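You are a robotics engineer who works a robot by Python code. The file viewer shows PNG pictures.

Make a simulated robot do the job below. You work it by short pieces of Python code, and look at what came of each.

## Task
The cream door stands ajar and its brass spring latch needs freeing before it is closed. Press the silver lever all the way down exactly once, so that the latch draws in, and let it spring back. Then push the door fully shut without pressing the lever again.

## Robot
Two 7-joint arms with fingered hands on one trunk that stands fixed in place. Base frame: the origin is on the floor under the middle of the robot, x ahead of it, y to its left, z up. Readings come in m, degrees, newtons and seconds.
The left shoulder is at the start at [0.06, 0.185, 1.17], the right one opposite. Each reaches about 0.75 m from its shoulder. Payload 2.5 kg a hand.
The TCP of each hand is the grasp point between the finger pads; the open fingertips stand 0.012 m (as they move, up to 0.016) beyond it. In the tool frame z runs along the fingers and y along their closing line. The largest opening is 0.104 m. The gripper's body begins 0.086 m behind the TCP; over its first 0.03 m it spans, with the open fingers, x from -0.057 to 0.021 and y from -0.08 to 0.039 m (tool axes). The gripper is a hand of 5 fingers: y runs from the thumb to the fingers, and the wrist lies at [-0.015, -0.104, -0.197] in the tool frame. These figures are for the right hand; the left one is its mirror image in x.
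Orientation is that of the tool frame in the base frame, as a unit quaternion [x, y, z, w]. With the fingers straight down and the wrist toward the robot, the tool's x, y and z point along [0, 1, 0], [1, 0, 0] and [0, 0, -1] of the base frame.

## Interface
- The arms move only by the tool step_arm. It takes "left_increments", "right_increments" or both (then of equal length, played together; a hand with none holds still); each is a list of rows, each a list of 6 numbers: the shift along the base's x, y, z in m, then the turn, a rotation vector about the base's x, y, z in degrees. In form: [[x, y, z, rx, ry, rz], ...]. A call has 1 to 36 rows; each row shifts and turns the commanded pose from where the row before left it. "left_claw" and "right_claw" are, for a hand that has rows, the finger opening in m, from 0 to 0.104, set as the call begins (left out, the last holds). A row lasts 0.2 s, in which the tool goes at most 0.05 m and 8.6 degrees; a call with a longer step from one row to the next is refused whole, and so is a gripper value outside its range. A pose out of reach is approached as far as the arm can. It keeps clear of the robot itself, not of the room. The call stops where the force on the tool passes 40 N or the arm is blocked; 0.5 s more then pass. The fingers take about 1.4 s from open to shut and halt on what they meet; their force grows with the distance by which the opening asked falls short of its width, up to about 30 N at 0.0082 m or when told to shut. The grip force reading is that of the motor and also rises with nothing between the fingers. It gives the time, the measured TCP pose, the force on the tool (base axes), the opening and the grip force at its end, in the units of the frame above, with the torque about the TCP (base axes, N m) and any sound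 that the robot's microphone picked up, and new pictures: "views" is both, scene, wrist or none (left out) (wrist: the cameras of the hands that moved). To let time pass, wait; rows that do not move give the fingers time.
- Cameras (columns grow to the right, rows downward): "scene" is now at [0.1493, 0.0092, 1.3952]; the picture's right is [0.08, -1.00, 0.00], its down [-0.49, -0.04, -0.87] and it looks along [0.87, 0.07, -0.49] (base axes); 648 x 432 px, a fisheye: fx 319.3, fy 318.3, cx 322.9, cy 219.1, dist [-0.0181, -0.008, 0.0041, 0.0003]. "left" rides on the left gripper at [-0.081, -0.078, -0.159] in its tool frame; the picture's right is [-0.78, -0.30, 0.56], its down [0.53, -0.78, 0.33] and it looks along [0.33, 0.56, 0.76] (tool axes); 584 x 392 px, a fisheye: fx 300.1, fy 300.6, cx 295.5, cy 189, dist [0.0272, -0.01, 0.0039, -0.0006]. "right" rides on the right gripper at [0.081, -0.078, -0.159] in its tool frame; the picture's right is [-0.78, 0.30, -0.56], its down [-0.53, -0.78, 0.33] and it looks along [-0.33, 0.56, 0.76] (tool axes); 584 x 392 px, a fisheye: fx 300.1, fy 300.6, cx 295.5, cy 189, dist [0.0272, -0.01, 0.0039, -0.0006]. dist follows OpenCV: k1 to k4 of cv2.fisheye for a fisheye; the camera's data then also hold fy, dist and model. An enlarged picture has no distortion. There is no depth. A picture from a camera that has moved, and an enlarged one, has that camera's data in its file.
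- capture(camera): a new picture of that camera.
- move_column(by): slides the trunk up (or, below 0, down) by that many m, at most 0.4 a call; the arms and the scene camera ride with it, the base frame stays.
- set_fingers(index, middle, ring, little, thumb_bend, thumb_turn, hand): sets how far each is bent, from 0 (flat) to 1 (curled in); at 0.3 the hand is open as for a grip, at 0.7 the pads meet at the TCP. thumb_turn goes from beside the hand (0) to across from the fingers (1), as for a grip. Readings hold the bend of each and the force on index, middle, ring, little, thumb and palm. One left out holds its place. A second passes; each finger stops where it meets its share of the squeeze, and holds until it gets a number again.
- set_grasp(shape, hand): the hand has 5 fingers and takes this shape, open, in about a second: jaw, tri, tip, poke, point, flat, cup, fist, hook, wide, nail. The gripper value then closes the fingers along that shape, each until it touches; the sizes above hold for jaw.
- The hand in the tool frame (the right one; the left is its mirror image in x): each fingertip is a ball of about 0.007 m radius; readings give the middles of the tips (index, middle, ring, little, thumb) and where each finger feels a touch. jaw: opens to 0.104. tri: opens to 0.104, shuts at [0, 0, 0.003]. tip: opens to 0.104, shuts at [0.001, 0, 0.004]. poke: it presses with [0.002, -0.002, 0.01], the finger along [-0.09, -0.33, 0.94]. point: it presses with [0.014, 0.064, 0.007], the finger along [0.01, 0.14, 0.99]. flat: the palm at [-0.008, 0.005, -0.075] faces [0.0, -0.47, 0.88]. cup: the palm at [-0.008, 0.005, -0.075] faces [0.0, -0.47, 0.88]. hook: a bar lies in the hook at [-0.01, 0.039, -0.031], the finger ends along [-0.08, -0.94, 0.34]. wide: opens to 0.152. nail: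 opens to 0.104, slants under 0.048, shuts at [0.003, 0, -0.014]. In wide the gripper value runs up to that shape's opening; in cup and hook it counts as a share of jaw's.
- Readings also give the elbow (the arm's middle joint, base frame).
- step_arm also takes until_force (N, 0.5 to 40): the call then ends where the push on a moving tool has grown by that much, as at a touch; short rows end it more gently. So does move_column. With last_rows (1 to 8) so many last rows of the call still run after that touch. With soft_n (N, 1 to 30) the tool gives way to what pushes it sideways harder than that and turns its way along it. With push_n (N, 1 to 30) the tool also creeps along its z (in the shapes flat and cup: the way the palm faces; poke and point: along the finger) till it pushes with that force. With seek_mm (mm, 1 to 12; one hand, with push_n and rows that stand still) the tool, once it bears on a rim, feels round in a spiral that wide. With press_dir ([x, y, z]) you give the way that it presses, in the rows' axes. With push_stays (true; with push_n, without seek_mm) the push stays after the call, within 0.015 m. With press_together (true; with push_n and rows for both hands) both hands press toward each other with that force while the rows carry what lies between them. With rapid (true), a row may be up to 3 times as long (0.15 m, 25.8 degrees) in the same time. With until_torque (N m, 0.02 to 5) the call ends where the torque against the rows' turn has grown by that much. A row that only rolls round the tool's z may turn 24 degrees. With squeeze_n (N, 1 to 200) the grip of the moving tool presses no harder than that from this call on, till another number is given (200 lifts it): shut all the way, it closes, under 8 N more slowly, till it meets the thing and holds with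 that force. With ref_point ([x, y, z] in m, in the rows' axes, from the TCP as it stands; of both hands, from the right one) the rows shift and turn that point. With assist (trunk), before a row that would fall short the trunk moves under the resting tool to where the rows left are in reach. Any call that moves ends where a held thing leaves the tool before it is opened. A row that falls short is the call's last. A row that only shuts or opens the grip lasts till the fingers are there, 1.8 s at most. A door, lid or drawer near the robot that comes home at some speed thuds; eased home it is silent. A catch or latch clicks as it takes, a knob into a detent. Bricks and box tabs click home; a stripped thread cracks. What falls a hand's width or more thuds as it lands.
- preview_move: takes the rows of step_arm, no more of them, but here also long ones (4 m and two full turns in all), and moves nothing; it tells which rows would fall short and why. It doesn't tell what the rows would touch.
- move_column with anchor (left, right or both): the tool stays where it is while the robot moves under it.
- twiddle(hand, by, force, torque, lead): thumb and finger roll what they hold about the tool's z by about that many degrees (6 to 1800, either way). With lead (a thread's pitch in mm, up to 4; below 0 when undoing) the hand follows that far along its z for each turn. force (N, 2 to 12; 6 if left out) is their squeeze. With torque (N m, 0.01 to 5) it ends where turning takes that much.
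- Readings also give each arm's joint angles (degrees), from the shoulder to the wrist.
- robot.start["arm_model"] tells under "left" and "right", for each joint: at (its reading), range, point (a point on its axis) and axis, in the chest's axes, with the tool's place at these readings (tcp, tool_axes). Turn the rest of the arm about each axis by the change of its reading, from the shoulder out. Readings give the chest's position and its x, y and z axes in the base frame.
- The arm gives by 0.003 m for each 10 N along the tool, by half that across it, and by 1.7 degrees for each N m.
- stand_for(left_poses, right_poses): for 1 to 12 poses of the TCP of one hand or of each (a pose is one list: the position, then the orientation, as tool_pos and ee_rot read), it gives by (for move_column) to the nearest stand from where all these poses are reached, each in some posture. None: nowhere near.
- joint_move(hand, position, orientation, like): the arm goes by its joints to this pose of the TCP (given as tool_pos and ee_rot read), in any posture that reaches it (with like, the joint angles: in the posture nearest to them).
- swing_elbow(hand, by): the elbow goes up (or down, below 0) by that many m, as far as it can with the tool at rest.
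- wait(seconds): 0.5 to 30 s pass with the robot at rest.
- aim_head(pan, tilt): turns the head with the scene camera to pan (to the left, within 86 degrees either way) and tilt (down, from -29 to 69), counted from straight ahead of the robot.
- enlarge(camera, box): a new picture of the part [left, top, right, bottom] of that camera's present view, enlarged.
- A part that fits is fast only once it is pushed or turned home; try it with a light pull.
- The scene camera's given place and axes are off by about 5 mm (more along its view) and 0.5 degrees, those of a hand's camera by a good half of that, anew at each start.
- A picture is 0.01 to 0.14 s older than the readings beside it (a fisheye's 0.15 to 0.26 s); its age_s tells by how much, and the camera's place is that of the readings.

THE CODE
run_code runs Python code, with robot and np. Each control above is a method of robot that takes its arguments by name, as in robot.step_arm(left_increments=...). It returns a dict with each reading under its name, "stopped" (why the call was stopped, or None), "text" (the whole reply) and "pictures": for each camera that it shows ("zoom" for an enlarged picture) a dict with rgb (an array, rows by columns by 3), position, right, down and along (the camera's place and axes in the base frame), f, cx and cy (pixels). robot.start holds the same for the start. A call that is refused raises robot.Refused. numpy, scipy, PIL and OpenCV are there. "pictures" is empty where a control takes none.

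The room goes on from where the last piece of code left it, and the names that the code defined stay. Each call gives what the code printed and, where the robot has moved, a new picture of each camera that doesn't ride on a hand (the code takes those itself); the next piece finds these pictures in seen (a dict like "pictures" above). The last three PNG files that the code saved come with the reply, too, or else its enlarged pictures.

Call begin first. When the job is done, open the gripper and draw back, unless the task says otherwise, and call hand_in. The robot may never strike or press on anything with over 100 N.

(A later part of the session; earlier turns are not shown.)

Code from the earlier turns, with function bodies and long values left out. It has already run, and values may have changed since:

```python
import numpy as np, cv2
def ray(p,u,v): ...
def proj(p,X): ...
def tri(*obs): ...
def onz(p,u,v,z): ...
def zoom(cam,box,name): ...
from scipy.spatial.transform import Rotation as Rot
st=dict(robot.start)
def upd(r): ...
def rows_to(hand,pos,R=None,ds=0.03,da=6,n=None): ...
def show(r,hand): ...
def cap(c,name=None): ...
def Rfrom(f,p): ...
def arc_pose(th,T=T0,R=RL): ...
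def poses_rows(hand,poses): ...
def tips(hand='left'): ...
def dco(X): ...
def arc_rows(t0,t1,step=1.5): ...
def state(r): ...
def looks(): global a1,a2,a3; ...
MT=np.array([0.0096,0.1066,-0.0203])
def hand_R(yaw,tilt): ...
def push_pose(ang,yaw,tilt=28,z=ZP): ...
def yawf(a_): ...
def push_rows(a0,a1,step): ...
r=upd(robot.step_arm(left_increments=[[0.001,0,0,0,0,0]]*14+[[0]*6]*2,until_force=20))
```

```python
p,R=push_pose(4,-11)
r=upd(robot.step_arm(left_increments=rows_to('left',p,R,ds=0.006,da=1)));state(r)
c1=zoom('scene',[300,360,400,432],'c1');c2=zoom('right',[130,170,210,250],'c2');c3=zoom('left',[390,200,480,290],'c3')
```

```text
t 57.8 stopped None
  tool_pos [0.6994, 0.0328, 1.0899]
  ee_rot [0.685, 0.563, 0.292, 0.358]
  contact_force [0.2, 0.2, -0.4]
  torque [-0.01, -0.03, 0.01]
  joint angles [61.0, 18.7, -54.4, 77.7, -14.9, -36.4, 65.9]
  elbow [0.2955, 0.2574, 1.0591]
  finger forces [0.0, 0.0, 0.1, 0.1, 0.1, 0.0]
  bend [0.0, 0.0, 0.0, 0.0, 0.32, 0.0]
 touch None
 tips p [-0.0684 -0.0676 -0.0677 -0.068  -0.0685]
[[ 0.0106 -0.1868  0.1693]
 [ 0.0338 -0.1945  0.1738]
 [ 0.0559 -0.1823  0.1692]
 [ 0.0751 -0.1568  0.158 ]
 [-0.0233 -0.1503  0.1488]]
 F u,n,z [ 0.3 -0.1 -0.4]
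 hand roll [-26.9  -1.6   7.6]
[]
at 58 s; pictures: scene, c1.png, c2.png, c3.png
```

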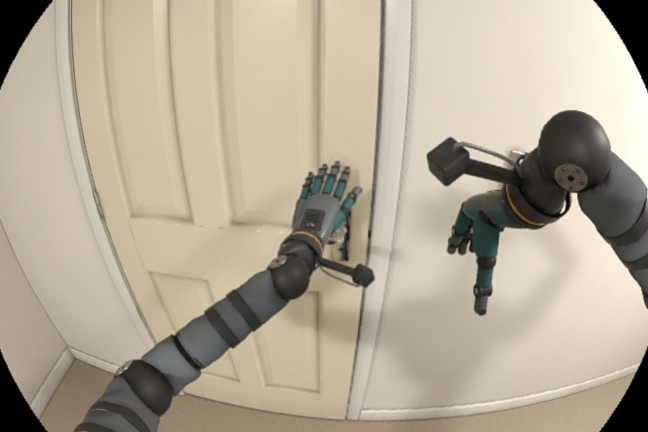

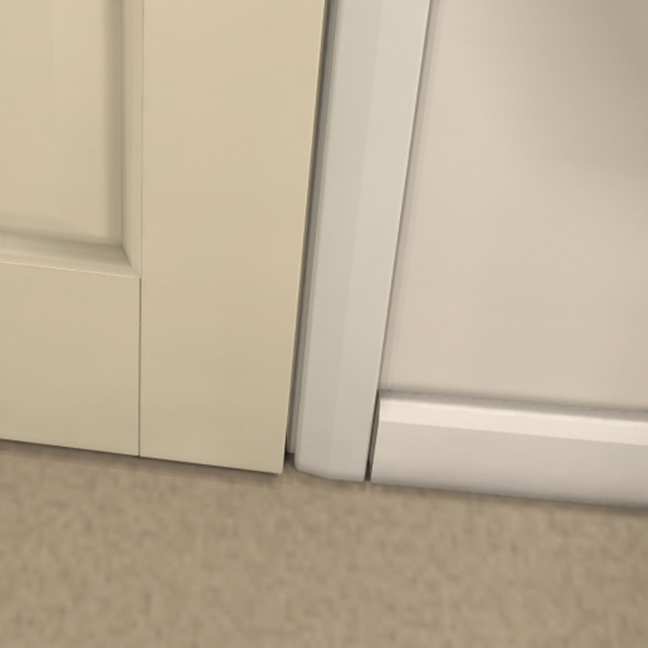

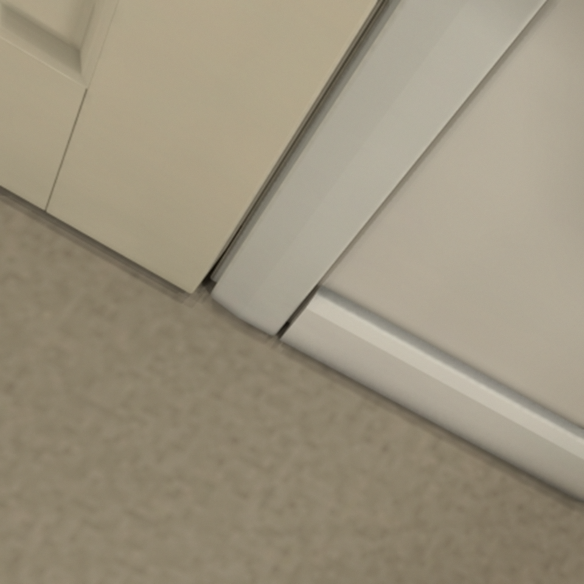

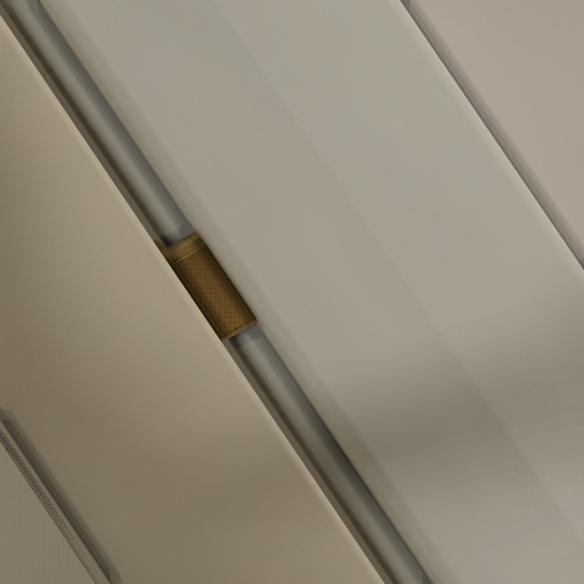

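```python
print('door corner',onz(c1,283,473,0.008),onz(c2,192,293,0.008))
print('door stile',onz(c1,139,456,0.008),onz(c2,46,210,0.008))
print('jamb',onz(c1,290,453,0),onz(c2,214,281,0))
print('archi in',onz(c1,297,470,0),onz(c2,212,298,0))
print('archi out',onz(c1,365,481,0),onz(c2,276,336,0))
print('skirt',onz(c1,372,482,0),onz(c1,640,506,0),onz(c2,283,341,0),onz(c2,580,500,0))
d1=zoom('scene',[130,340,230,420],'d1');d2=zoom('right',[225,35,295,105],'d2');d3=zoom('scene',[345,205,395,255],'d3')
```

```text
door corner [ 0.7725 -0.0425  0.008 ] [ 0.7916 -0.0378  0.008 ]
door stile [0.7751 0.0625 0.008 ] [0.7942 0.0663 0.008 ]
jamb [ 0.7895 -0.0478  0.    ] [ 0.8087 -0.0448  0.    ]
archi in [ 0.7788 -0.0529  0.    ] [ 0.7977 -0.0501  0.    ]
archi out [ 0.7757 -0.1022  0.    ] [ 0.7955 -0.0988  0.    ]
skirt [ 0.7754 -0.1072  0.    ] [ 0.7754 -0.2985  0.    ] [ 0.7948 -0.1045  0.    ] [ 0.7954 -0.342   0.    ]
at 58 s; pictures: d1.png, d2.png, d3.png
```

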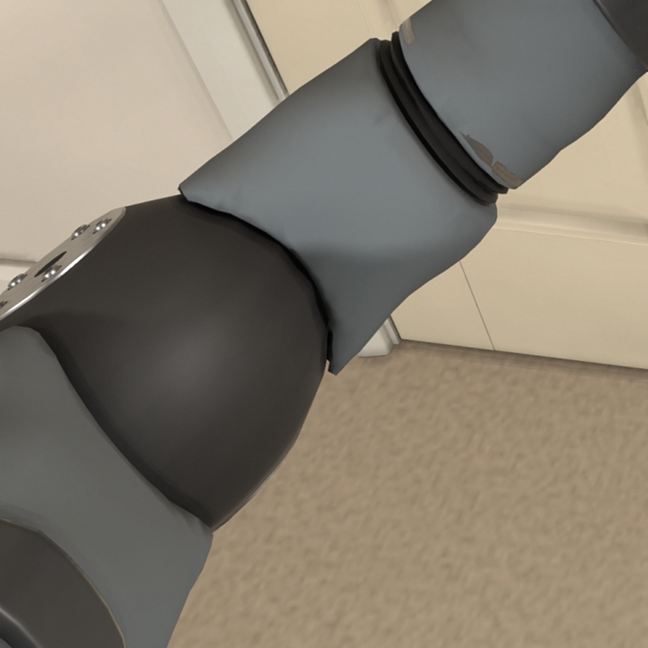

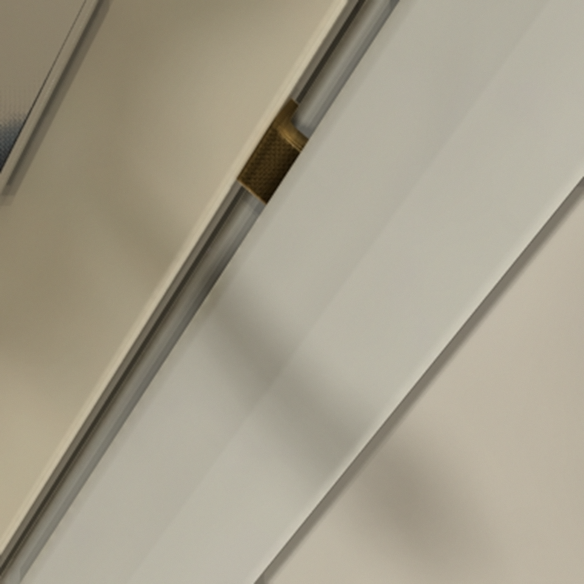

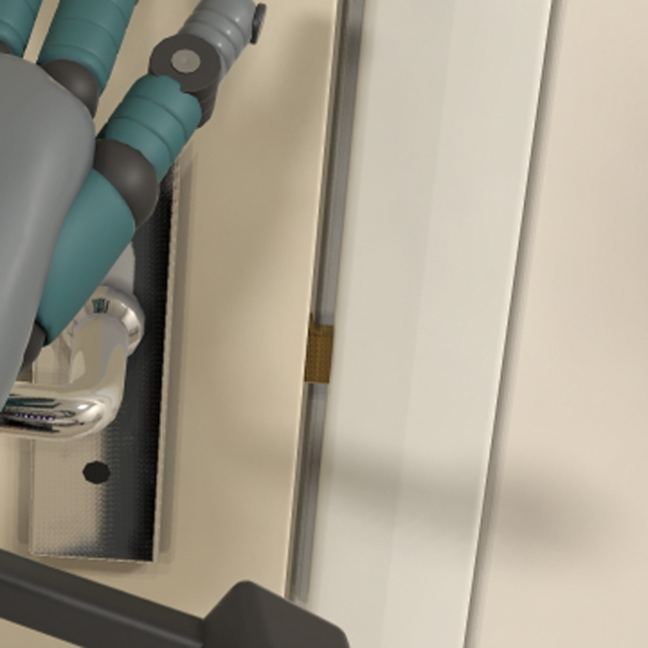

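```python
p,R=push_pose(1.3,-9,tilt=22)
print(robot.preview_move(left_increments=rows_to('left',p,R,n=2)+[[0.01,0,0,0,0,0]]*5)['text'])
r=upd(robot.step_arm(left_increments=rows_to('left',p,R,ds=0.003,da=0.6),until_force=6));print(r['stopped'],tips()[1].round(4),r['left_contact_force'])
def heard(r): return [l for l in r['text'].split('\n') if 'heard' in l]
for i in range(12):
    r=upd(robot.step_arm(left_increments=[[0.001,0,0,0,0,0]]*2+[[0]*6]*2))
    print(i,r['stopped'],tips()[1].round(4),r['left_contact_force'],r['left_finger forces'],heard(r))
    if r['stopped'] or heard(r) or -r['left_contact_force'][0]>28: break
state(r)
d2=zoom('right',[190,0,330,120],'d2');d3=zoom('scene',[300,150,440,290],'d3')
```

```text
every row is in reach
left fingertips at the last pose, as now bent (base frame): [[0.814, 0.013, 1.186], [0.828, 0.033, 1.191], [0.823, 0.058, 1.187], [0.802, 0.083, 1.178], [0.768, -0.009, 1.169]]
None [0.7783 0.0329 1.1922] [-2.0, 1.4, 0.0]
0 None [0.7772 0.0346 1.192 ] [-5.8, 0.9, -1.4] [0.0, 4.5, 0.0, 0.1, 0.0, 0.0] []
1 None [0.7781 0.0349 1.1929] [-8.9, 1.9, -1.2] [0.1, 9.2, 0.1, 0.1, 0.1, 0.1] []
2 None [0.7782 0.0337 1.1915] [-12.7, 0.9, -4.8] [0.1, 12.7, 0.0, 0.0, 0.0, 0.1] []
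3 None [0.7779 0.0337 1.191 ] [-16.8, 1.5, -5.3] [0.1, 16.5, 0.1, 0.1, 0.0, 0.1] []
4 None [0.7782 0.0338 1.192 ] [-19.6, 2.0, -7.4] [0.0, 19.6, 0.0, 0.0, 0.1, 0.1] []
5 None [0.7772 0.0347 1.1935] [-21.4, 1.9, -7.6] [0.0, 22.2, 0.0, 0.1, 0.0, 0.0] []
6 None [0.7802 0.0324 1.1941] [-23.6, 0.5, -9.1] [0.0, 23.9, 0.0, 0.1, 0.1, 0.0] []
7 None [0.7819 0.0325 1.1926] [-24.6, 1.3, -6.9] [0.0, 24.3, 0.0, 0.0, 0.0, 0.0] []
8 None [0.7798 0.032  1.1975] [-24.9, 1.8, -8.3] [0.0, 24.8, 0.1, 0.1, 0.1, 0.0] []
9 None [0.7814 0.0332 1.1977] [-26.9, 2.1, -6.2] [0.1, 27.3, 0.1, 0.1, 0.0, 0.0] []
10 None [0.7832 0.0327 1.1982] [-29.8, 2.2, -5.6] [0.0, 29.6, 0.1, 0.1, 0.0, 0.0] []
t 72.8 stopped None
  tool_pos [0.7355, 0.0258, 1.0989]
  ee_rot [0.673, 0.583, 0.281, 0.358]
  contact_force [-29.8, 2.2, -5.6]
  torque [-0.24, -2.85, 0.43]
  joint angles [66.8, 9.9, -52.9, 59.0, -15.3, -30.0, 66.7]
  elbow [0.312, 0.2142, 1.0809]
  finger forces [0.0, 29.6, 0.1, 0.1, 0.0, 0.0]
  bend [0.0, 0.0, 0.0, 0.0, 0.32, 0.0]
 touch [None, [0.015, 0.1153, -0.0211], None, None, None]
 tips p [-0.0684 -0.0696 -0.0677 -0.068  -0.0685]
[[ 0.0206 -0.2244  0.1781]
 [ 0.045  -0.2301  0.1832]
 [ 0.0656 -0.2184  0.1763]
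 [ 0.0835 -0.1922  0.1647]
 [-0.0153 -0.1888  0.1593]]
 F u,n,z [-7.6 28.9 -5.6]
 hand roll [-26.1   0.   10. ]
[]
at 73 s; pictures: scene, d2.png, d3.png
```

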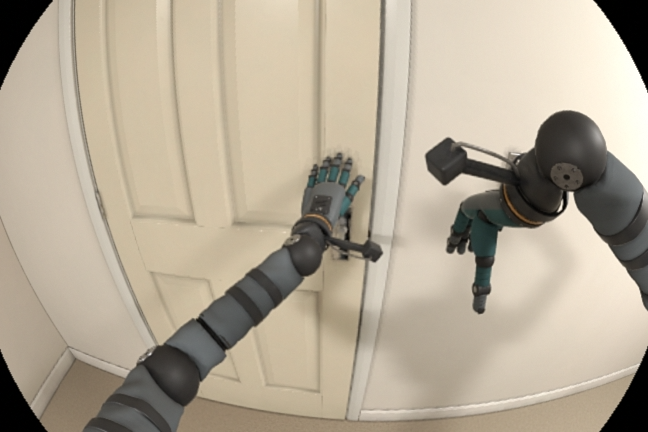

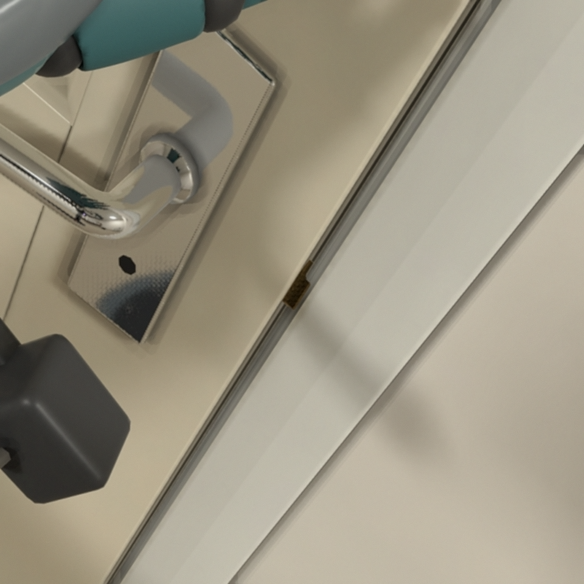

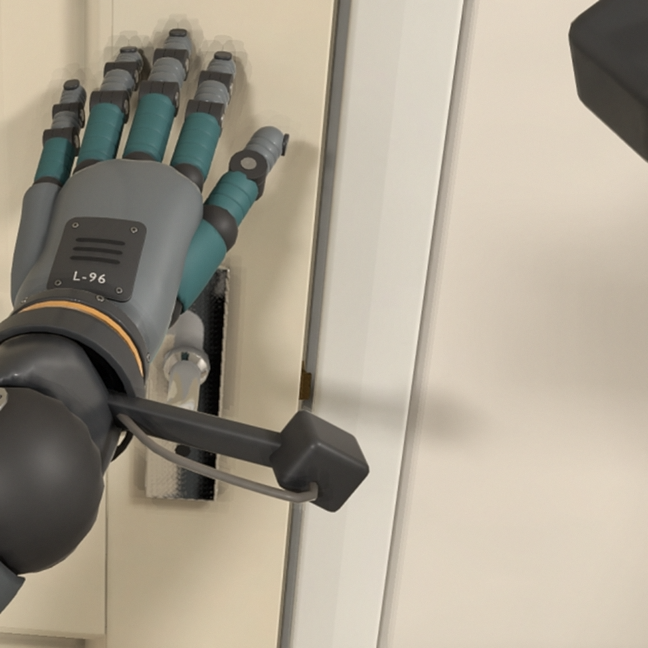

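```python
for i in range(12):
    r=upd(robot.step_arm(left_increments=[[0.001,0,0,0,0,0]]*2+[[0]*6]*2))
    print(i,r['stopped'],tips()[1].round(4),r['left_contact_force'],r['left_finger forces'],heard(r))
    if r['stopped'] or heard(r) or np.linalg.norm(r['left_contact_force'])>36: break
state(r)
d2=zoom('right',[190,0,330,120],'d2');d3=zoom('scene',[300,150,440,290],'d3')
```

```text
0 None [0.7838 0.0314 1.1975] [-32.0, 1.8, -2.1] [0.0, 31.7, 0.0, 0.0, 0.0, 0.1] []
1 None [0.7824 0.0326 1.1986] [-34.2, 1.5, -1.3] [0.1, 33.3, 0.0, 0.0, 0.1, 0.0] []
2 None [0.783  0.0313 1.1976] [-35.5, 2.5, -0.7] [0.0, 35.2, 0.1, 0.0, 0.0, 0.1] []
3 None [0.7833 0.0315 1.198 ] [-35.5, 2.7, 1.6] [0.1, 35.8, 0.0, 0.0, 0.0, 0.1] []
4 None [0.7832 0.0317 1.1971] [-39.2, 2.5, 1.4] [0.1, 39.4, 0.0, 0.0, 0.0, 0.1] []
t 78.2 stopped None
  tool_pos [0.7349, 0.0199, 1.1]
  ee_rot [0.666, 0.589, 0.252, 0.382]
  contact_force [-39.2, 2.5, 1.4]
  torque [-0.2, -4.1, 0.73]
  joint angles [66.8, 7.8, -50.4, 54.9, -15.8, -26.5, 69.1]
  elbow [0.3152, 0.2055, 1.0798]
  finger forces [0.1, 39.4, 0.0, 0.0, 0.0, 0.1]
  bend [0.0, 0.0, 0.0, 0.0, 0.32, 0.0]
 touch [None, [0.0139, 0.1143, -0.0204], None, None, None]
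 tips p [-0.0684 -0.0688 -0.0677 -0.068  -0.0685]
[[ 0.0212 -0.2245  0.1796]
 [ 0.0441 -0.2304  0.1821]
 [ 0.066  -0.2193  0.1745]
 [ 0.0835 -0.1936  0.1612]
 [-0.0154 -0.1885  0.163 ]]
 F u,n,z [-10.4  37.9   1.4]
 hand roll [-26.5   4.5  10. ]
[]
at 78 s; pictures: scene, d2.png, d3.png
```

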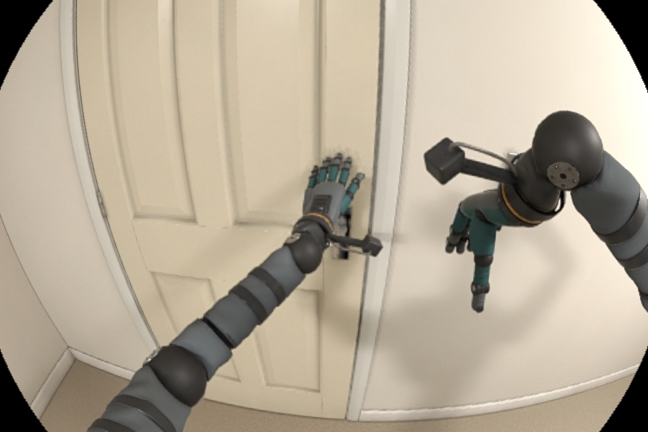

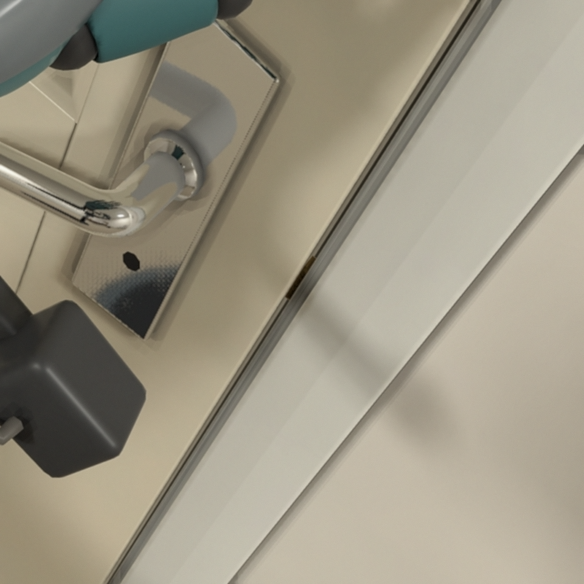

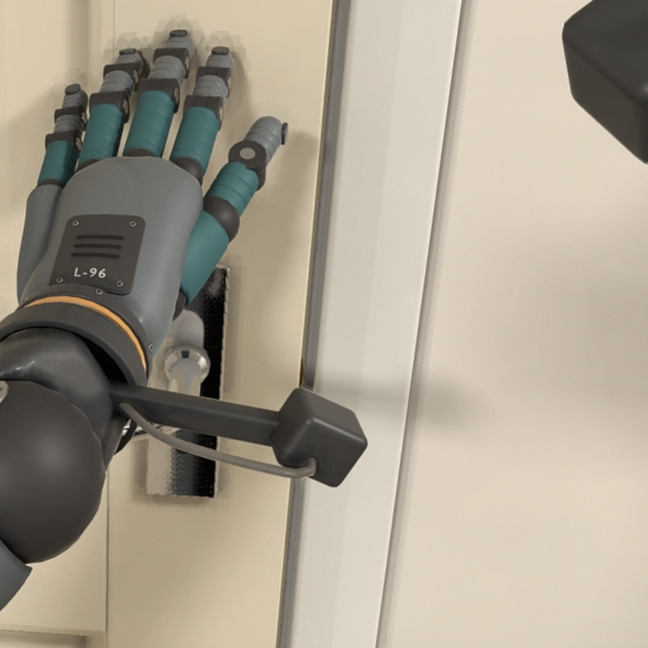

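```python
c2b=zoom('right',[130,170,210,250],'c2');d2=zoom('right',[225,35,295,105],'d2');c3=cap('left')
```

```text
at 78 s; pictures: c2.png, d2.png, left.png
```

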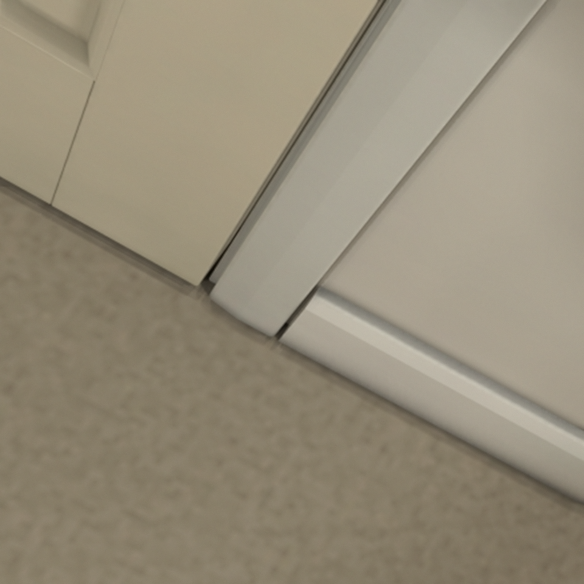

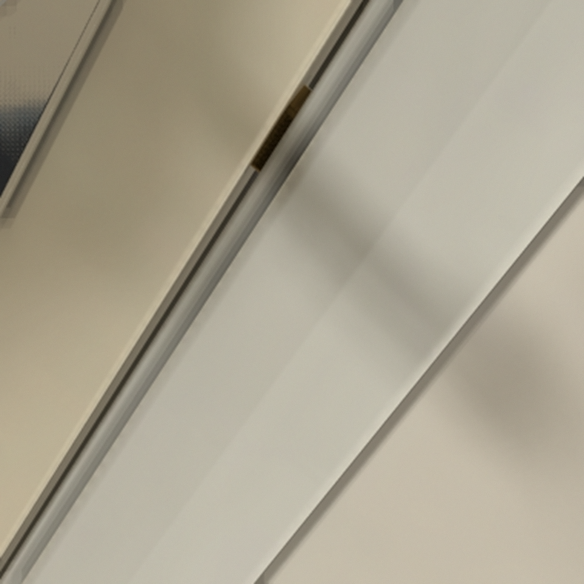

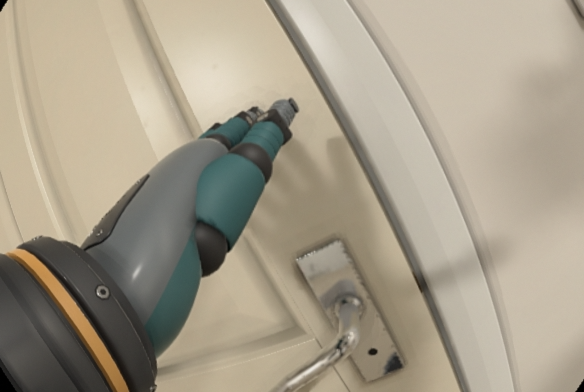

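```python
print('door corner',onz(c2b,199,286,0.008),onz(c2b,52,204,0.008))
print('jamb',onz(c2b,213,282,0),'archi',onz(c2b,274,337,0))
print(st['chest position'],st['right_tool_pos'])
for nm,P in [('d2',d2)]:
    print({k:v for k,v in P.items() if k!='rgb'})
```

```text
door corner [ 0.7994 -0.037   0.008 ] [0.8009 0.0678 0.008 ]
jamb [ 0.8091 -0.0427  0.    ] archi [ 0.7956 -0.0963  0.    ]
[-0.0073, -0.0012, 1.1763] [0.447, -0.1429, 1.1638]
{'position': array([ 0.3689, -0.0614,  1.3212]), 'right': array([ 0.2957, -0.7755,  0.5578]), 'down': array([-0.775 , -0.5362, -0.3346]), 'along': array([ 0.5586, -0.3333, -0.7596]), 'f': 2065.0, 'cx': 563.1, 'cy': 1175.2, 'age_s': 0.19}
at 78 s; pictures: none, as the robot has not moved
```

```python
r=upd(robot.step_arm(left_increments=[[-0.003,0,0,0,0,0]]*13+[[0]*6]*2));state(r);print(tips().round(4))
d2=zoom('right',[190,0,330,120],'d2');c2c=zoom('right',[130,170,210,250],'c2')
MR=MT*np.array([-1,1,1])
def right_R(yaw,tilt,roll,pitch=0):
    R=hand_R(0,tilt)
    return Rot.from_euler('z',yaw,degrees=True)*Rot.from_euler('y',-pitch,degrees=True)*Rot.from_euler('x',roll,degrees=True)*R
for roll in (0,45,80):
    R=right_R(10,15,roll,5)
    print('roll',roll,'thumb dir',R.apply([1,0,0]).round(2),'cam',(np.array([0.79,0,1.28])+R.apply(np.array([0.081,-0.078,-0.159])-MR)).round(3),'wrist',(np.array([0.79,0,1.28])+R.apply(np.array([-0.015,-0.104,-0.197])-MR)).round(3))
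    poses=[(np.array([x,y,1.28])-R.apply(MR),R) for x,y in [(0.65,-0.12),(0.74,-0.02),(0.78,0),(0.80,0),(0.81,0),(0.82,0),(0.83,0)]]
    print(robot.preview_move(right_increments=poses_rows('right',poses))['text'])
print('left cam',np.array(st['left_tool_pos'])+Rot.from_quat(st['left_ee_rot']).apply([-0.081,-0.078,-0.159]))
```

```text
t 81.6 stopped None
  tool_pos [0.7173, 0.0304, 1.0957]
  ee_rot [0.687, 0.589, 0.279, 0.321]
  contact_force [0.0, 0.3, -0.5]
  torque [-0.01, 0.03, -0.01]
  joint angles [67.3, 15.5, -57.0, 70.6, -6.6, -39.6, 61.5]
  elbow [0.3072, 0.2376, 1.0832]
  finger forces [0.1, 0.0, 0.0, 0.0, 0.0, 0.0]
  bend [0.0, 0.0, 0.0, 0.0, 0.32, 0.0]
 touch None
 tips p [-0.0684 -0.0673 -0.0677 -0.068  -0.0685]
[[ 0.0165 -0.2124  0.1718]
 [ 0.0412 -0.2193  0.1754]
 [ 0.0614 -0.2059  0.172 ]
 [ 0.0794 -0.1787  0.1629]
 [-0.0193 -0.176   0.1545]]
 F u,n,z [ 0.3  0.1 -0.5]
 hand roll [-22.2  -2.3  10.2]
['heard: thud']
[[ 0.7572  0.0114  1.1868]
 [ 0.7717  0.0325  1.1904]
 [ 0.7657  0.056   1.187 ]
 [ 0.7458  0.0819  1.1779]
 [ 0.7111 -0.0105  1.1695]]
roll 0 thumb dir [-0.17  0.98  0.  ] cam [0.551 0.05  1.235] wrist [ 0.523 -0.053  1.241]
every row is in reach
right fingertips at the last pose, as now bent (base frame): [[0.814, 0.015, 1.227], [0.818, -0.001, 1.227], [0.818, -0.019, 1.23], [0.806, -0.036, 1.241], [0.737, -0.005, 1.141]]
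roll 45 thumb dir [-0.18  0.69  0.7 ] cam [0.547 0.04  1.306] wrist [ 0.521 -0.041  1.242]
every row is in reach
right fingertips at the last pose, as now bent (base frame): [[0.806, 0.045, 1.253], [0.811, 0.034, 1.241], [0.811, 0.02, 1.231], [0.801, -0.002, 1.228], [0.718, 0.082, 1.185]]
roll 80 thumb dir [-0.11  0.16  0.98] cam [ 5.510e-01 -1.000e-03  1.345e+00] wrist [ 0.519 -0.034  1.248]
right hand would fall short: row 2, 3, 4, 5, 6 (row 2: joint 5 at its end (1 is at the shoulder); short by 0.093 m and 0.0 degrees; another posture of the arm reaches the last pose; with assist the robot looks for a place from which the rows are in reach)
right fingertips at the last pose, as now bent (base frame): [[0.803, 0.05, 1.284], [0.806, 0.048, 1.268], [0.806, 0.042, 1.251], [0.795, 0.025, 1.237], [0.706, 0.111, 1.257]]
left cam [ 0.53485926 -0.02401466  1.13669292]
at 82 s; pictures: scene, d2.png, c2.png
```

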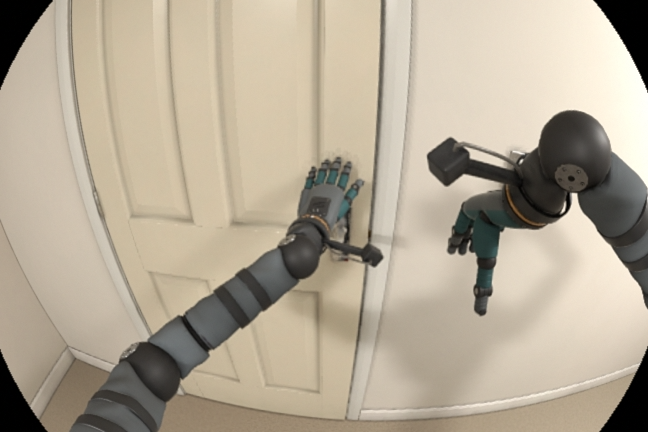

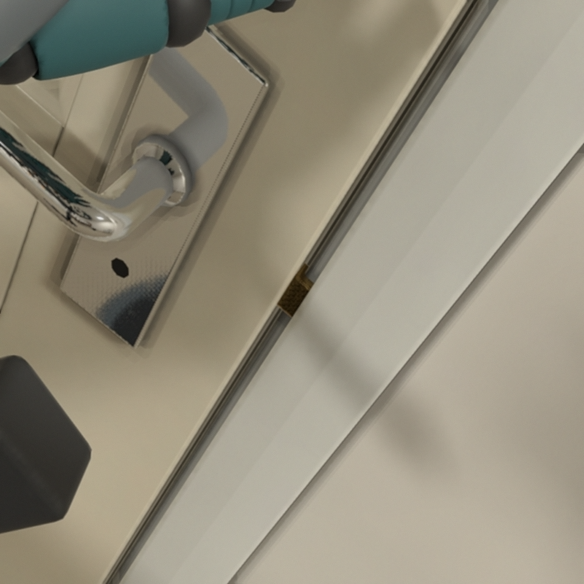

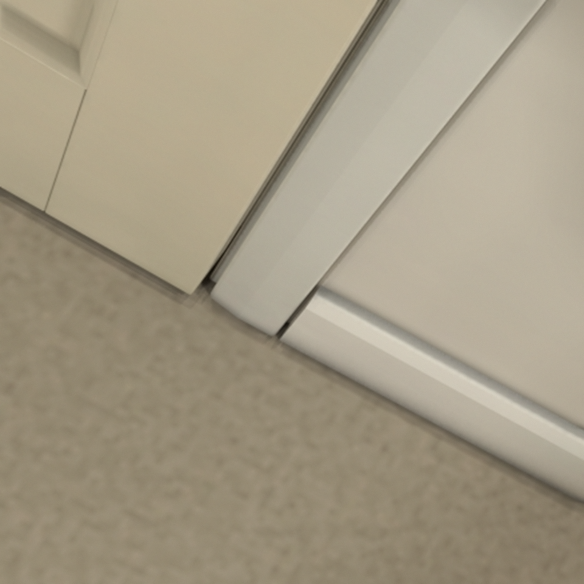

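```python
r=upd(robot.set_grasp(shape='flat',hand='right'))
RR=right_R(10,15,35,5)
def rpose(x,y,z=1.29): return np.array([x,y,z])-RR.apply(MR)
rows=rows_to('right',rpose(0.64,-0.12),RR,ds=0.012,da=3.5)
print(len(rows),robot.preview_move(right_increments=rows)['text'])
r=upd(robot.step_arm(right_increments=rows));show(r,'right');print(tips('right').round(4))
poses=[(rpose(x,y),RR) for x,y in [(0.74,-0.01),(0.78,0.005),(0.80,0.005),(0.81,0.005),(0.82,0.005),(0.83,0.005),(0.84,0.005)]]
print(robot.preview_move(right_increments=poses_rows('right',poses))['text'])
a=cap('right')
```

```text
17 every row is in reach
right fingertips at the last pose, as now bent (base frame): [[0.628, -0.095, 1.289], [0.642, -0.113, 1.283], [0.638, -0.129, 1.265], [0.617, -0.147, 1.246], [0.575, -0.072, 1.301]]
t 87.1 stopped None
  tool_pos [0.5735, -0.0716, 1.2162]
  ee_rot [0.633, 0.607, 0.48, 0.033]
  contact_force [-0.3, 0.4, 0.1]
  torque [0.0, -0.04, 0.03]
  joint angles [78.5, 46.1, -58.8, 114.9, -156.6, 56.6, -87.0]
  elbow [0.2586, -0.3688, 1.1461]
  finger forces [0.1, 0.1, 0.0, 0.0, 0.0, 0.0]
  bend [0.01, 0.0, 0.0, 0.03, 0.7, 0.0]
[[ 0.627  -0.0977  1.2931]
 [ 0.6407 -0.1185  1.2865]
 [ 0.6356 -0.136   1.2711]
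 [ 0.6165 -0.1519  1.2491]
 [ 0.5773 -0.0795  1.2999]]
right hand would fall short: row 7 (row 7: the arm is stretched; short by 0.012 m and 0.0 degrees; no clear posture reaches the last pose from here; with assist the robot looks for a place from which the rows are in reach)
right fingertips at the last pose, as now bent (base frame): [[0.828, 0.027, 1.295], [0.842, 0.006, 1.288], [0.836, -0.012, 1.273], [0.817, -0.027, 1.251], [0.778, 0.046, 1.303]]
at 87 s; pictures: scene, right.png
```

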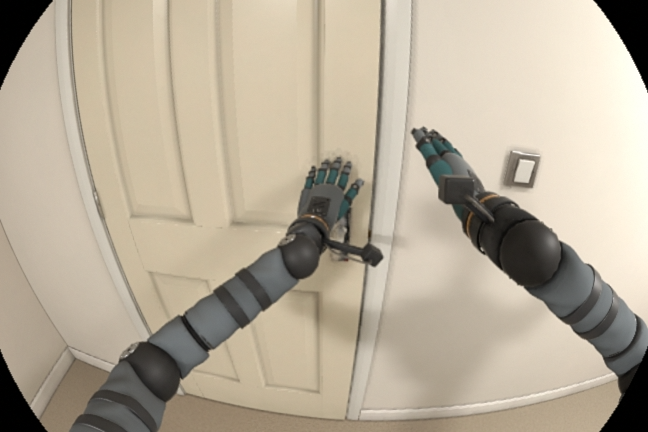

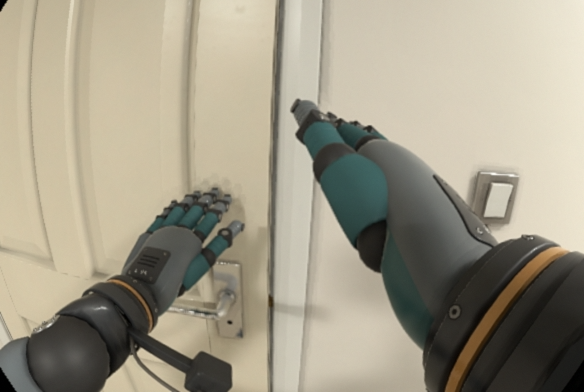

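```python
poses=[(rpose(x,y),RR) for x,y in zip(np.r_[np.linspace(0.65,0.735,10),0.745,0.753,0.76],np.r_[np.linspace(-0.108,-0.002,10),0.003,0.005,0.005])]
r=upd(robot.step_arm(right_increments=poses_rows('right',poses)));show(r,'right');print(tips('right').round(4));print(r['left_contact_force'])
r=upd(robot.step_arm(right_increments=[[0.0012,0,0,0,0,0]]*18,until_force=4));show(r,'right');print(tips('right').round(4));print(tips('left').round(4))
a=cap('right');b=cap('left')
```

```text
t 90.6 stopped None
  tool_pos [0.6953, 0.0526, 1.2184]
  ee_rot [0.636, 0.602, 0.481, 0.031]
  contact_force [0.2, -0.6, 0.1]
  torque [0.05, 0.02, 0.01]
  joint angles [89.6, 12.5, -72.2, 68.3, -164.5, 43.2, -82.5]
  elbow [0.3299, -0.227, 1.1819]
  finger forces [0.0, 0.0, 0.0, 0.0, 0.0, 0.0]
  bend [0.01, 0.0, 0.0, 0.03, 0.7, 0.0]
[[ 0.7489  0.0254  1.2949]
 [ 0.7624  0.0045  1.288 ]
 [ 0.7571 -0.0128  1.2725]
 [ 0.7378 -0.0283  1.2504]
 [ 0.6993  0.0439  1.302 ]]
[-0.4, -0.1, -1.1]
t 93.9 stopped stopped in row 14 (right hand): the force on the tool changed by as much as was asked; the commanded pose now lies on the row's line, as far along as the tool got
  tool_pos [0.7082, 0.0554, 1.2195]
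  ee_rot [0.636, 0.602, 0.482, 0.033]
  contact_force [-0.9, 0.2, -0.2]
  torque [0.02, -0.04, -0.05]
  joint angles [90.3, 10.1, -72.5, 62.2, -163.6, 39.7, -83.6]
  elbow [0.3303, -0.2146, 1.1859]
  finger forces [0.0, 0.7, 0.0, 0.0, 0.1, 0.0]
  bend [0.01, 0.0, 0.0, 0.03, 0.7, 0.0]
[[ 0.7614  0.0282  1.2962]
 [ 0.7754  0.0079  1.2902]
 [ 0.7697 -0.01    1.2739]
 [ 0.7505 -0.0255  1.2518]
 [ 0.7119  0.0468  1.3031]]
[[ 0.7561  0.0129  1.1864]
 [ 0.7704  0.0329  1.1891]
 [ 0.7648  0.0575  1.1865]
 [ 0.7451  0.0834  1.1773]
 [ 0.71   -0.0089  1.1691]]
at 94 s; pictures: scene, right.png, left.png
```

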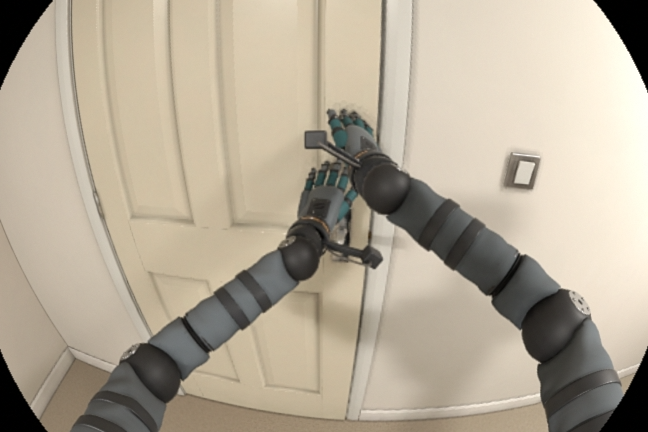

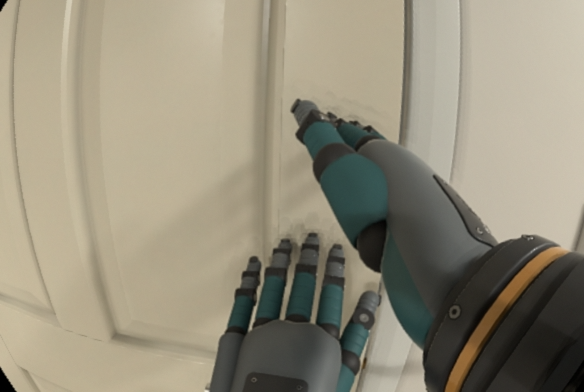

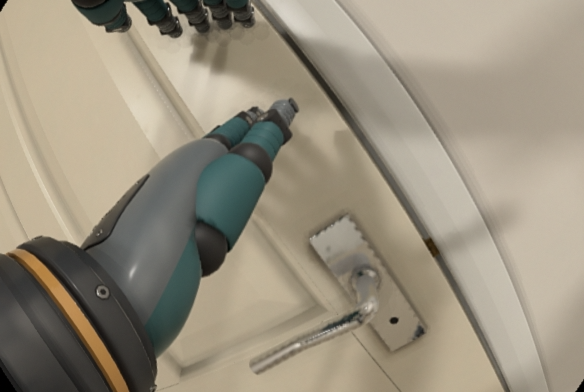

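```python
r=upd(robot.step_arm(left_increments=[[0.002,0,0,0,0,0]]*3))
tl=tr=0
for i in range(16):
    fl,fr=-st['left_contact_force'][0],-st['right_contact_force'][0]
    dl=0.0015 if fl<fr+5 else 0.0005
    dr=0.0015 if fr<fl+5 else 0.0005
    r=upd(robot.step_arm(left_increments=[[dl,0,0,0,0,0]]*2+[[0]*6]*2,right_increments=[[dr,0,0,0,0,0]]*2+[[0]*6]*2))
    tl+=2*dl;tr+=2*dr
    print(i,r['stopped'],tips()[1].round(4),tips('right')[1].round(4),r['left_contact_force'],r['right_contact_force'],r['right_finger forces'],heard(r))
    if r['stopped'] or heard(r) or max(np.linalg.norm(r['left_contact_force']),np.linalg.norm(r['right_contact_force']))>29: break
print(tl,tr)
b=cap('left');c1=zoom('scene',[300,360,400,432],'c1');c3=zoom('left',[300,180,500,380],'c3')
```

```text
0 None [0.7773 0.0319 1.1893] [0.7757 0.0069 1.2892] [-3.2, -0.5, -0.9] [-7.0, -0.5, -3.0] [0.0, 7.0, 0.0, 0.0, 0.0, 0.1] []
1 None [0.7794 0.0319 1.19  ] [0.7773 0.007  1.2897] [-9.8, 0.2, -2.9] [-8.3, -0.2, -1.3] [0.0, 9.4, 0.1, 0.1, 0.0, 0.0] []
2 None [0.7788 0.0329 1.1889] [0.7773 0.004  1.2945] [-13.3, 0.5, -3.4] [-9.2, 1.6, -4.3] [0.0, 8.9, 0.0, 0.0, 0.0, 0.0] []
3 None [0.7815 0.0332 1.1905] [0.7794 0.0067 1.2929] [-12.4, 0.6, -3.7] [-17.0, -0.1, -4.0] [0.0, 16.0, 0.0, 0.1, 0.0, 0.0] []
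4 None [0.7811 0.0336 1.1926] [0.7802 0.0072 1.2958] [-13.6, 0.4, -5.9] [-18.3, -0.2, -3.8] [0.0, 18.0, 0.0, 0.0, 0.1, 0.1] []
5 None [0.7838 0.0334 1.1958] [0.7826 0.0076 1.2925] [-14.6, 0.2, -4.3] [-20.2, -0.9, -4.5] [0.1, 20.8, 0.0, 0.0, 0.0, 0.0] []
6 None [0.7838 0.0332 1.1959] [0.7842 0.005  1.2951] [-15.8, 0.3, -4.1] [-20.3, -0.8, -4.9] [0.0, 20.3, 0.0, 0.0, 0.0, 0.1] []
7 None [0.7848 0.0339 1.1958] [0.7852 0.0053 1.2947] [-19.3, 1.5, -3.9] [-22.7, -0.3, -5.9] [0.0, 23.4, 0.0, 0.0, 0.0, 0.1] []
8 None [0.7972 0.0333 1.193 ] [0.7967 0.0058 1.2947] [-12.8, 0.0, -1.4] [-10.7, -0.8, -1.9] [0.1, 10.3, 0.1, 0.0, 0.1, 0.0] ['heard: click, thud']
0.026999999999999996 0.024999999999999998
at 108 s; pictures: scene, left.png, c1.png, c3.png
```

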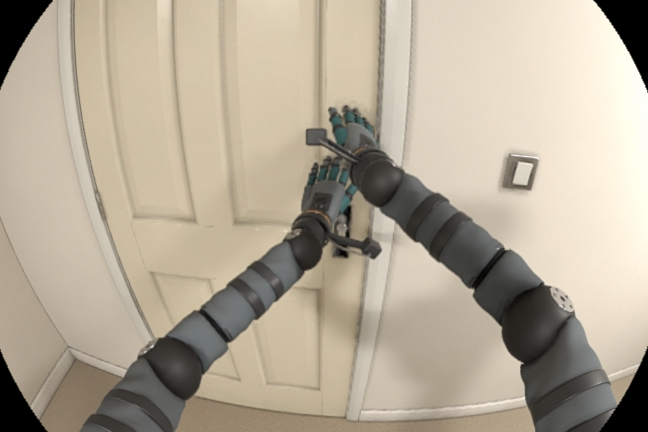

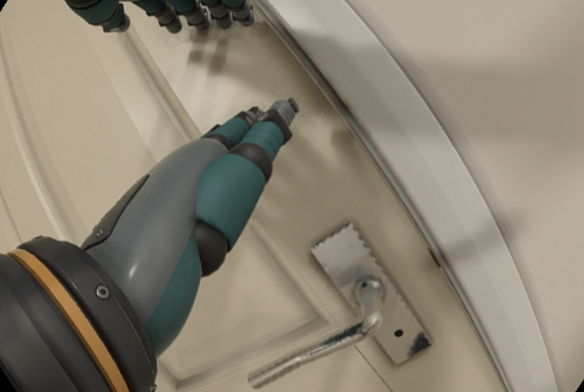

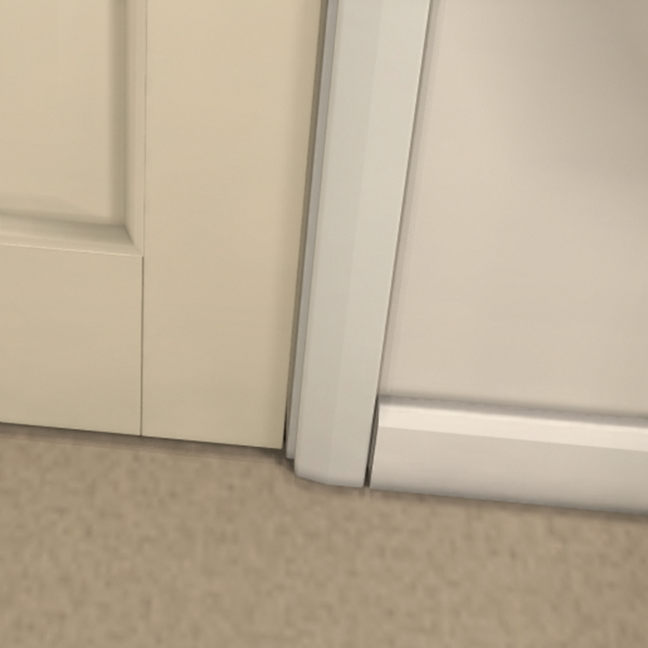

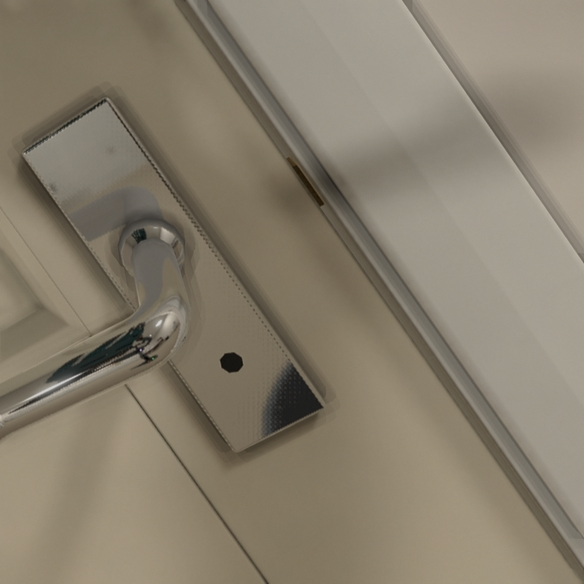

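```python
r=upd(robot.step_arm(left_increments=[[-0.003,0,0,0,0,0]]*8,right_increments=[[-0.003,0,0,0,0,0]]*8));print(heard(r),r['left_contact_force'],r['right_contact_force'])
lr=[[-0.013,0.012,0,0,0,0]]*14; rr=[[-0.012,-0.013,0,0,0,0]]*14
print(robot.preview_move(left_increments=lr,right_increments=rr)['text'])
r=upd(robot.step_arm(left_increments=lr,right_increments=rr));print(r['stopped'],heard(r));print(tips().round(3),tips('right').round(3))
r=upd(robot.wait(seconds=2));print(heard(r))
e1=zoom('scene',[300,360,400,432],'c1');e2=zoom('scene',[270,180,410,300],'c2');e3=cap('right')
```

```text
[] [-0.1, -0.3, -0.8] [-0.6, 0.7, 0.0]
every row is in reach
left fingertips at the last pose, as now bent (base frame): [[0.584, 0.181, 1.186], [0.598, 0.202, 1.189], [0.592, 0.225, 1.186], [0.572, 0.25, 1.178], [0.538, 0.158, 1.169]]
right fingertips at the last pose, as now bent (base frame): [[0.593, -0.158, 1.299], [0.609, -0.176, 1.288], [0.603, -0.194, 1.273], [0.584, -0.209, 1.25], [0.545, -0.136, 1.303]]
None []
[[0.584 0.179 1.185]
 [0.599 0.201 1.187]
 [0.592 0.224 1.185]
 [0.573 0.25  1.176]
 [0.538 0.157 1.167]] [[ 0.594 -0.159  1.298]
 [ 0.609 -0.176  1.288]
 [ 0.602 -0.194  1.273]
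 [ 0.583 -0.21   1.25 ]
 [ 0.545 -0.137  1.302]]
[]
at 116 s; pictures: scene, c1.png, c2.png, right.png
```

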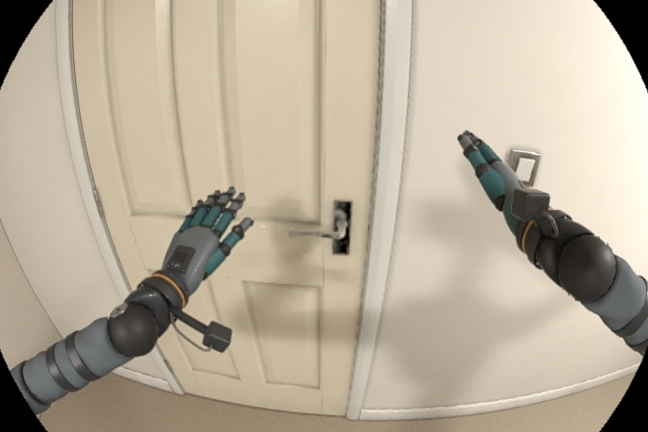

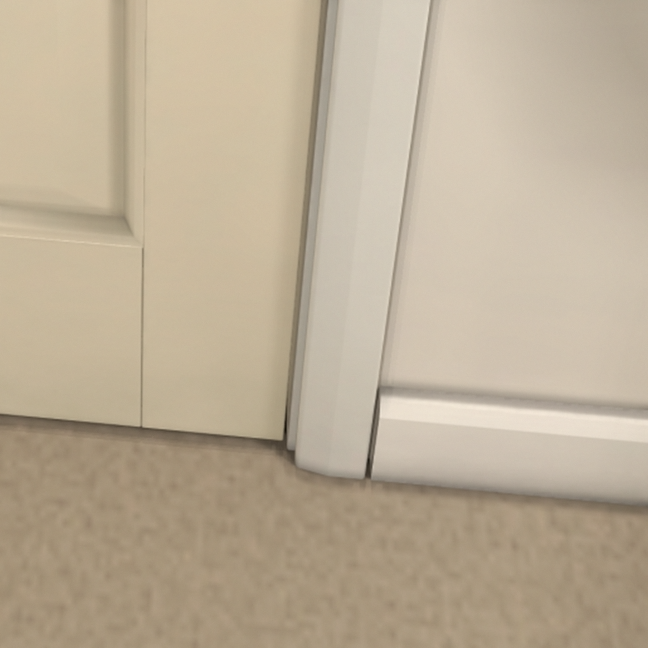

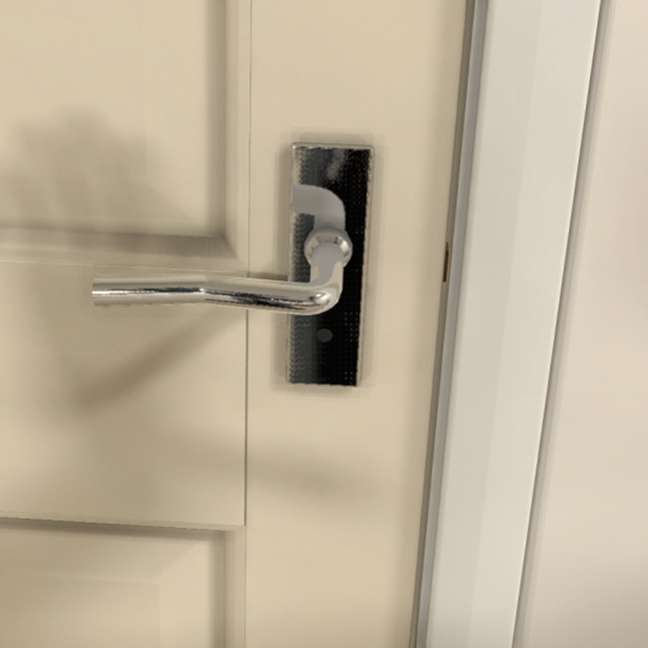

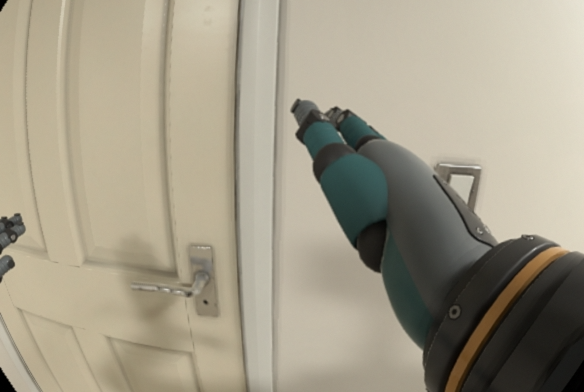

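```python
print('door',onz(e1,283,440,0.008),onz(e1,141,427,0.008),'jamb',onz(e1,290,450,0))
def onx(p,u,v,x):
    o,d=ray(p,u,v);return (o+d*(x-o[0])/d[0]).round(4)
print('lever',onx(e2,95,291,0.755),onx(e2,300,298,0.75))
r=upd(robot.set_grasp(shape='jaw',hand='left'));r=upd(robot.set_grasp(shape='jaw',hand='right'))
r=upd(robot.step_arm(left_increments=[[0]*6]*4,right_increments=[[0]*6]*4,left_claw=0.104,right_claw=0.104))
print(r['left_grip_width'],r['right_grip_width'],r['left_contact_force'],r['right_contact_force'],heard(r))
```

```text
door [ 0.7922 -0.0422  0.008 ] [0.7924 0.0624 0.008 ] jamb [ 0.7897 -0.0477  0.    ]
lever [0.755  0.1316 1.0079] [0.75   0.0262 1.0122]
0.0983 0.1039 [0.2, 0.8, 0.4] [0.5, -0.1, -0.4] []
at 118 s; pictures: scene
```

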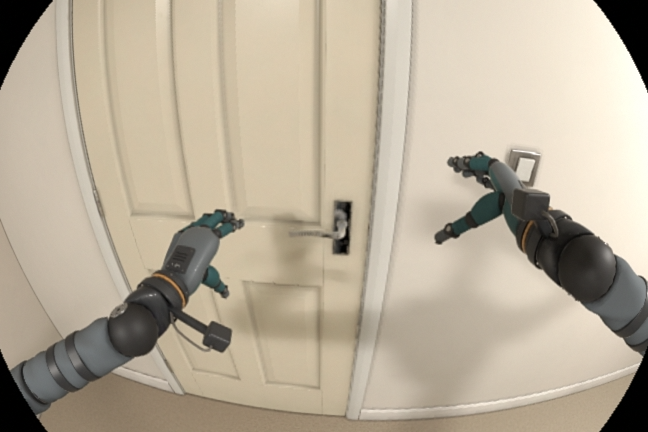

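Request:
hand_in()

```text
Handed in.
```

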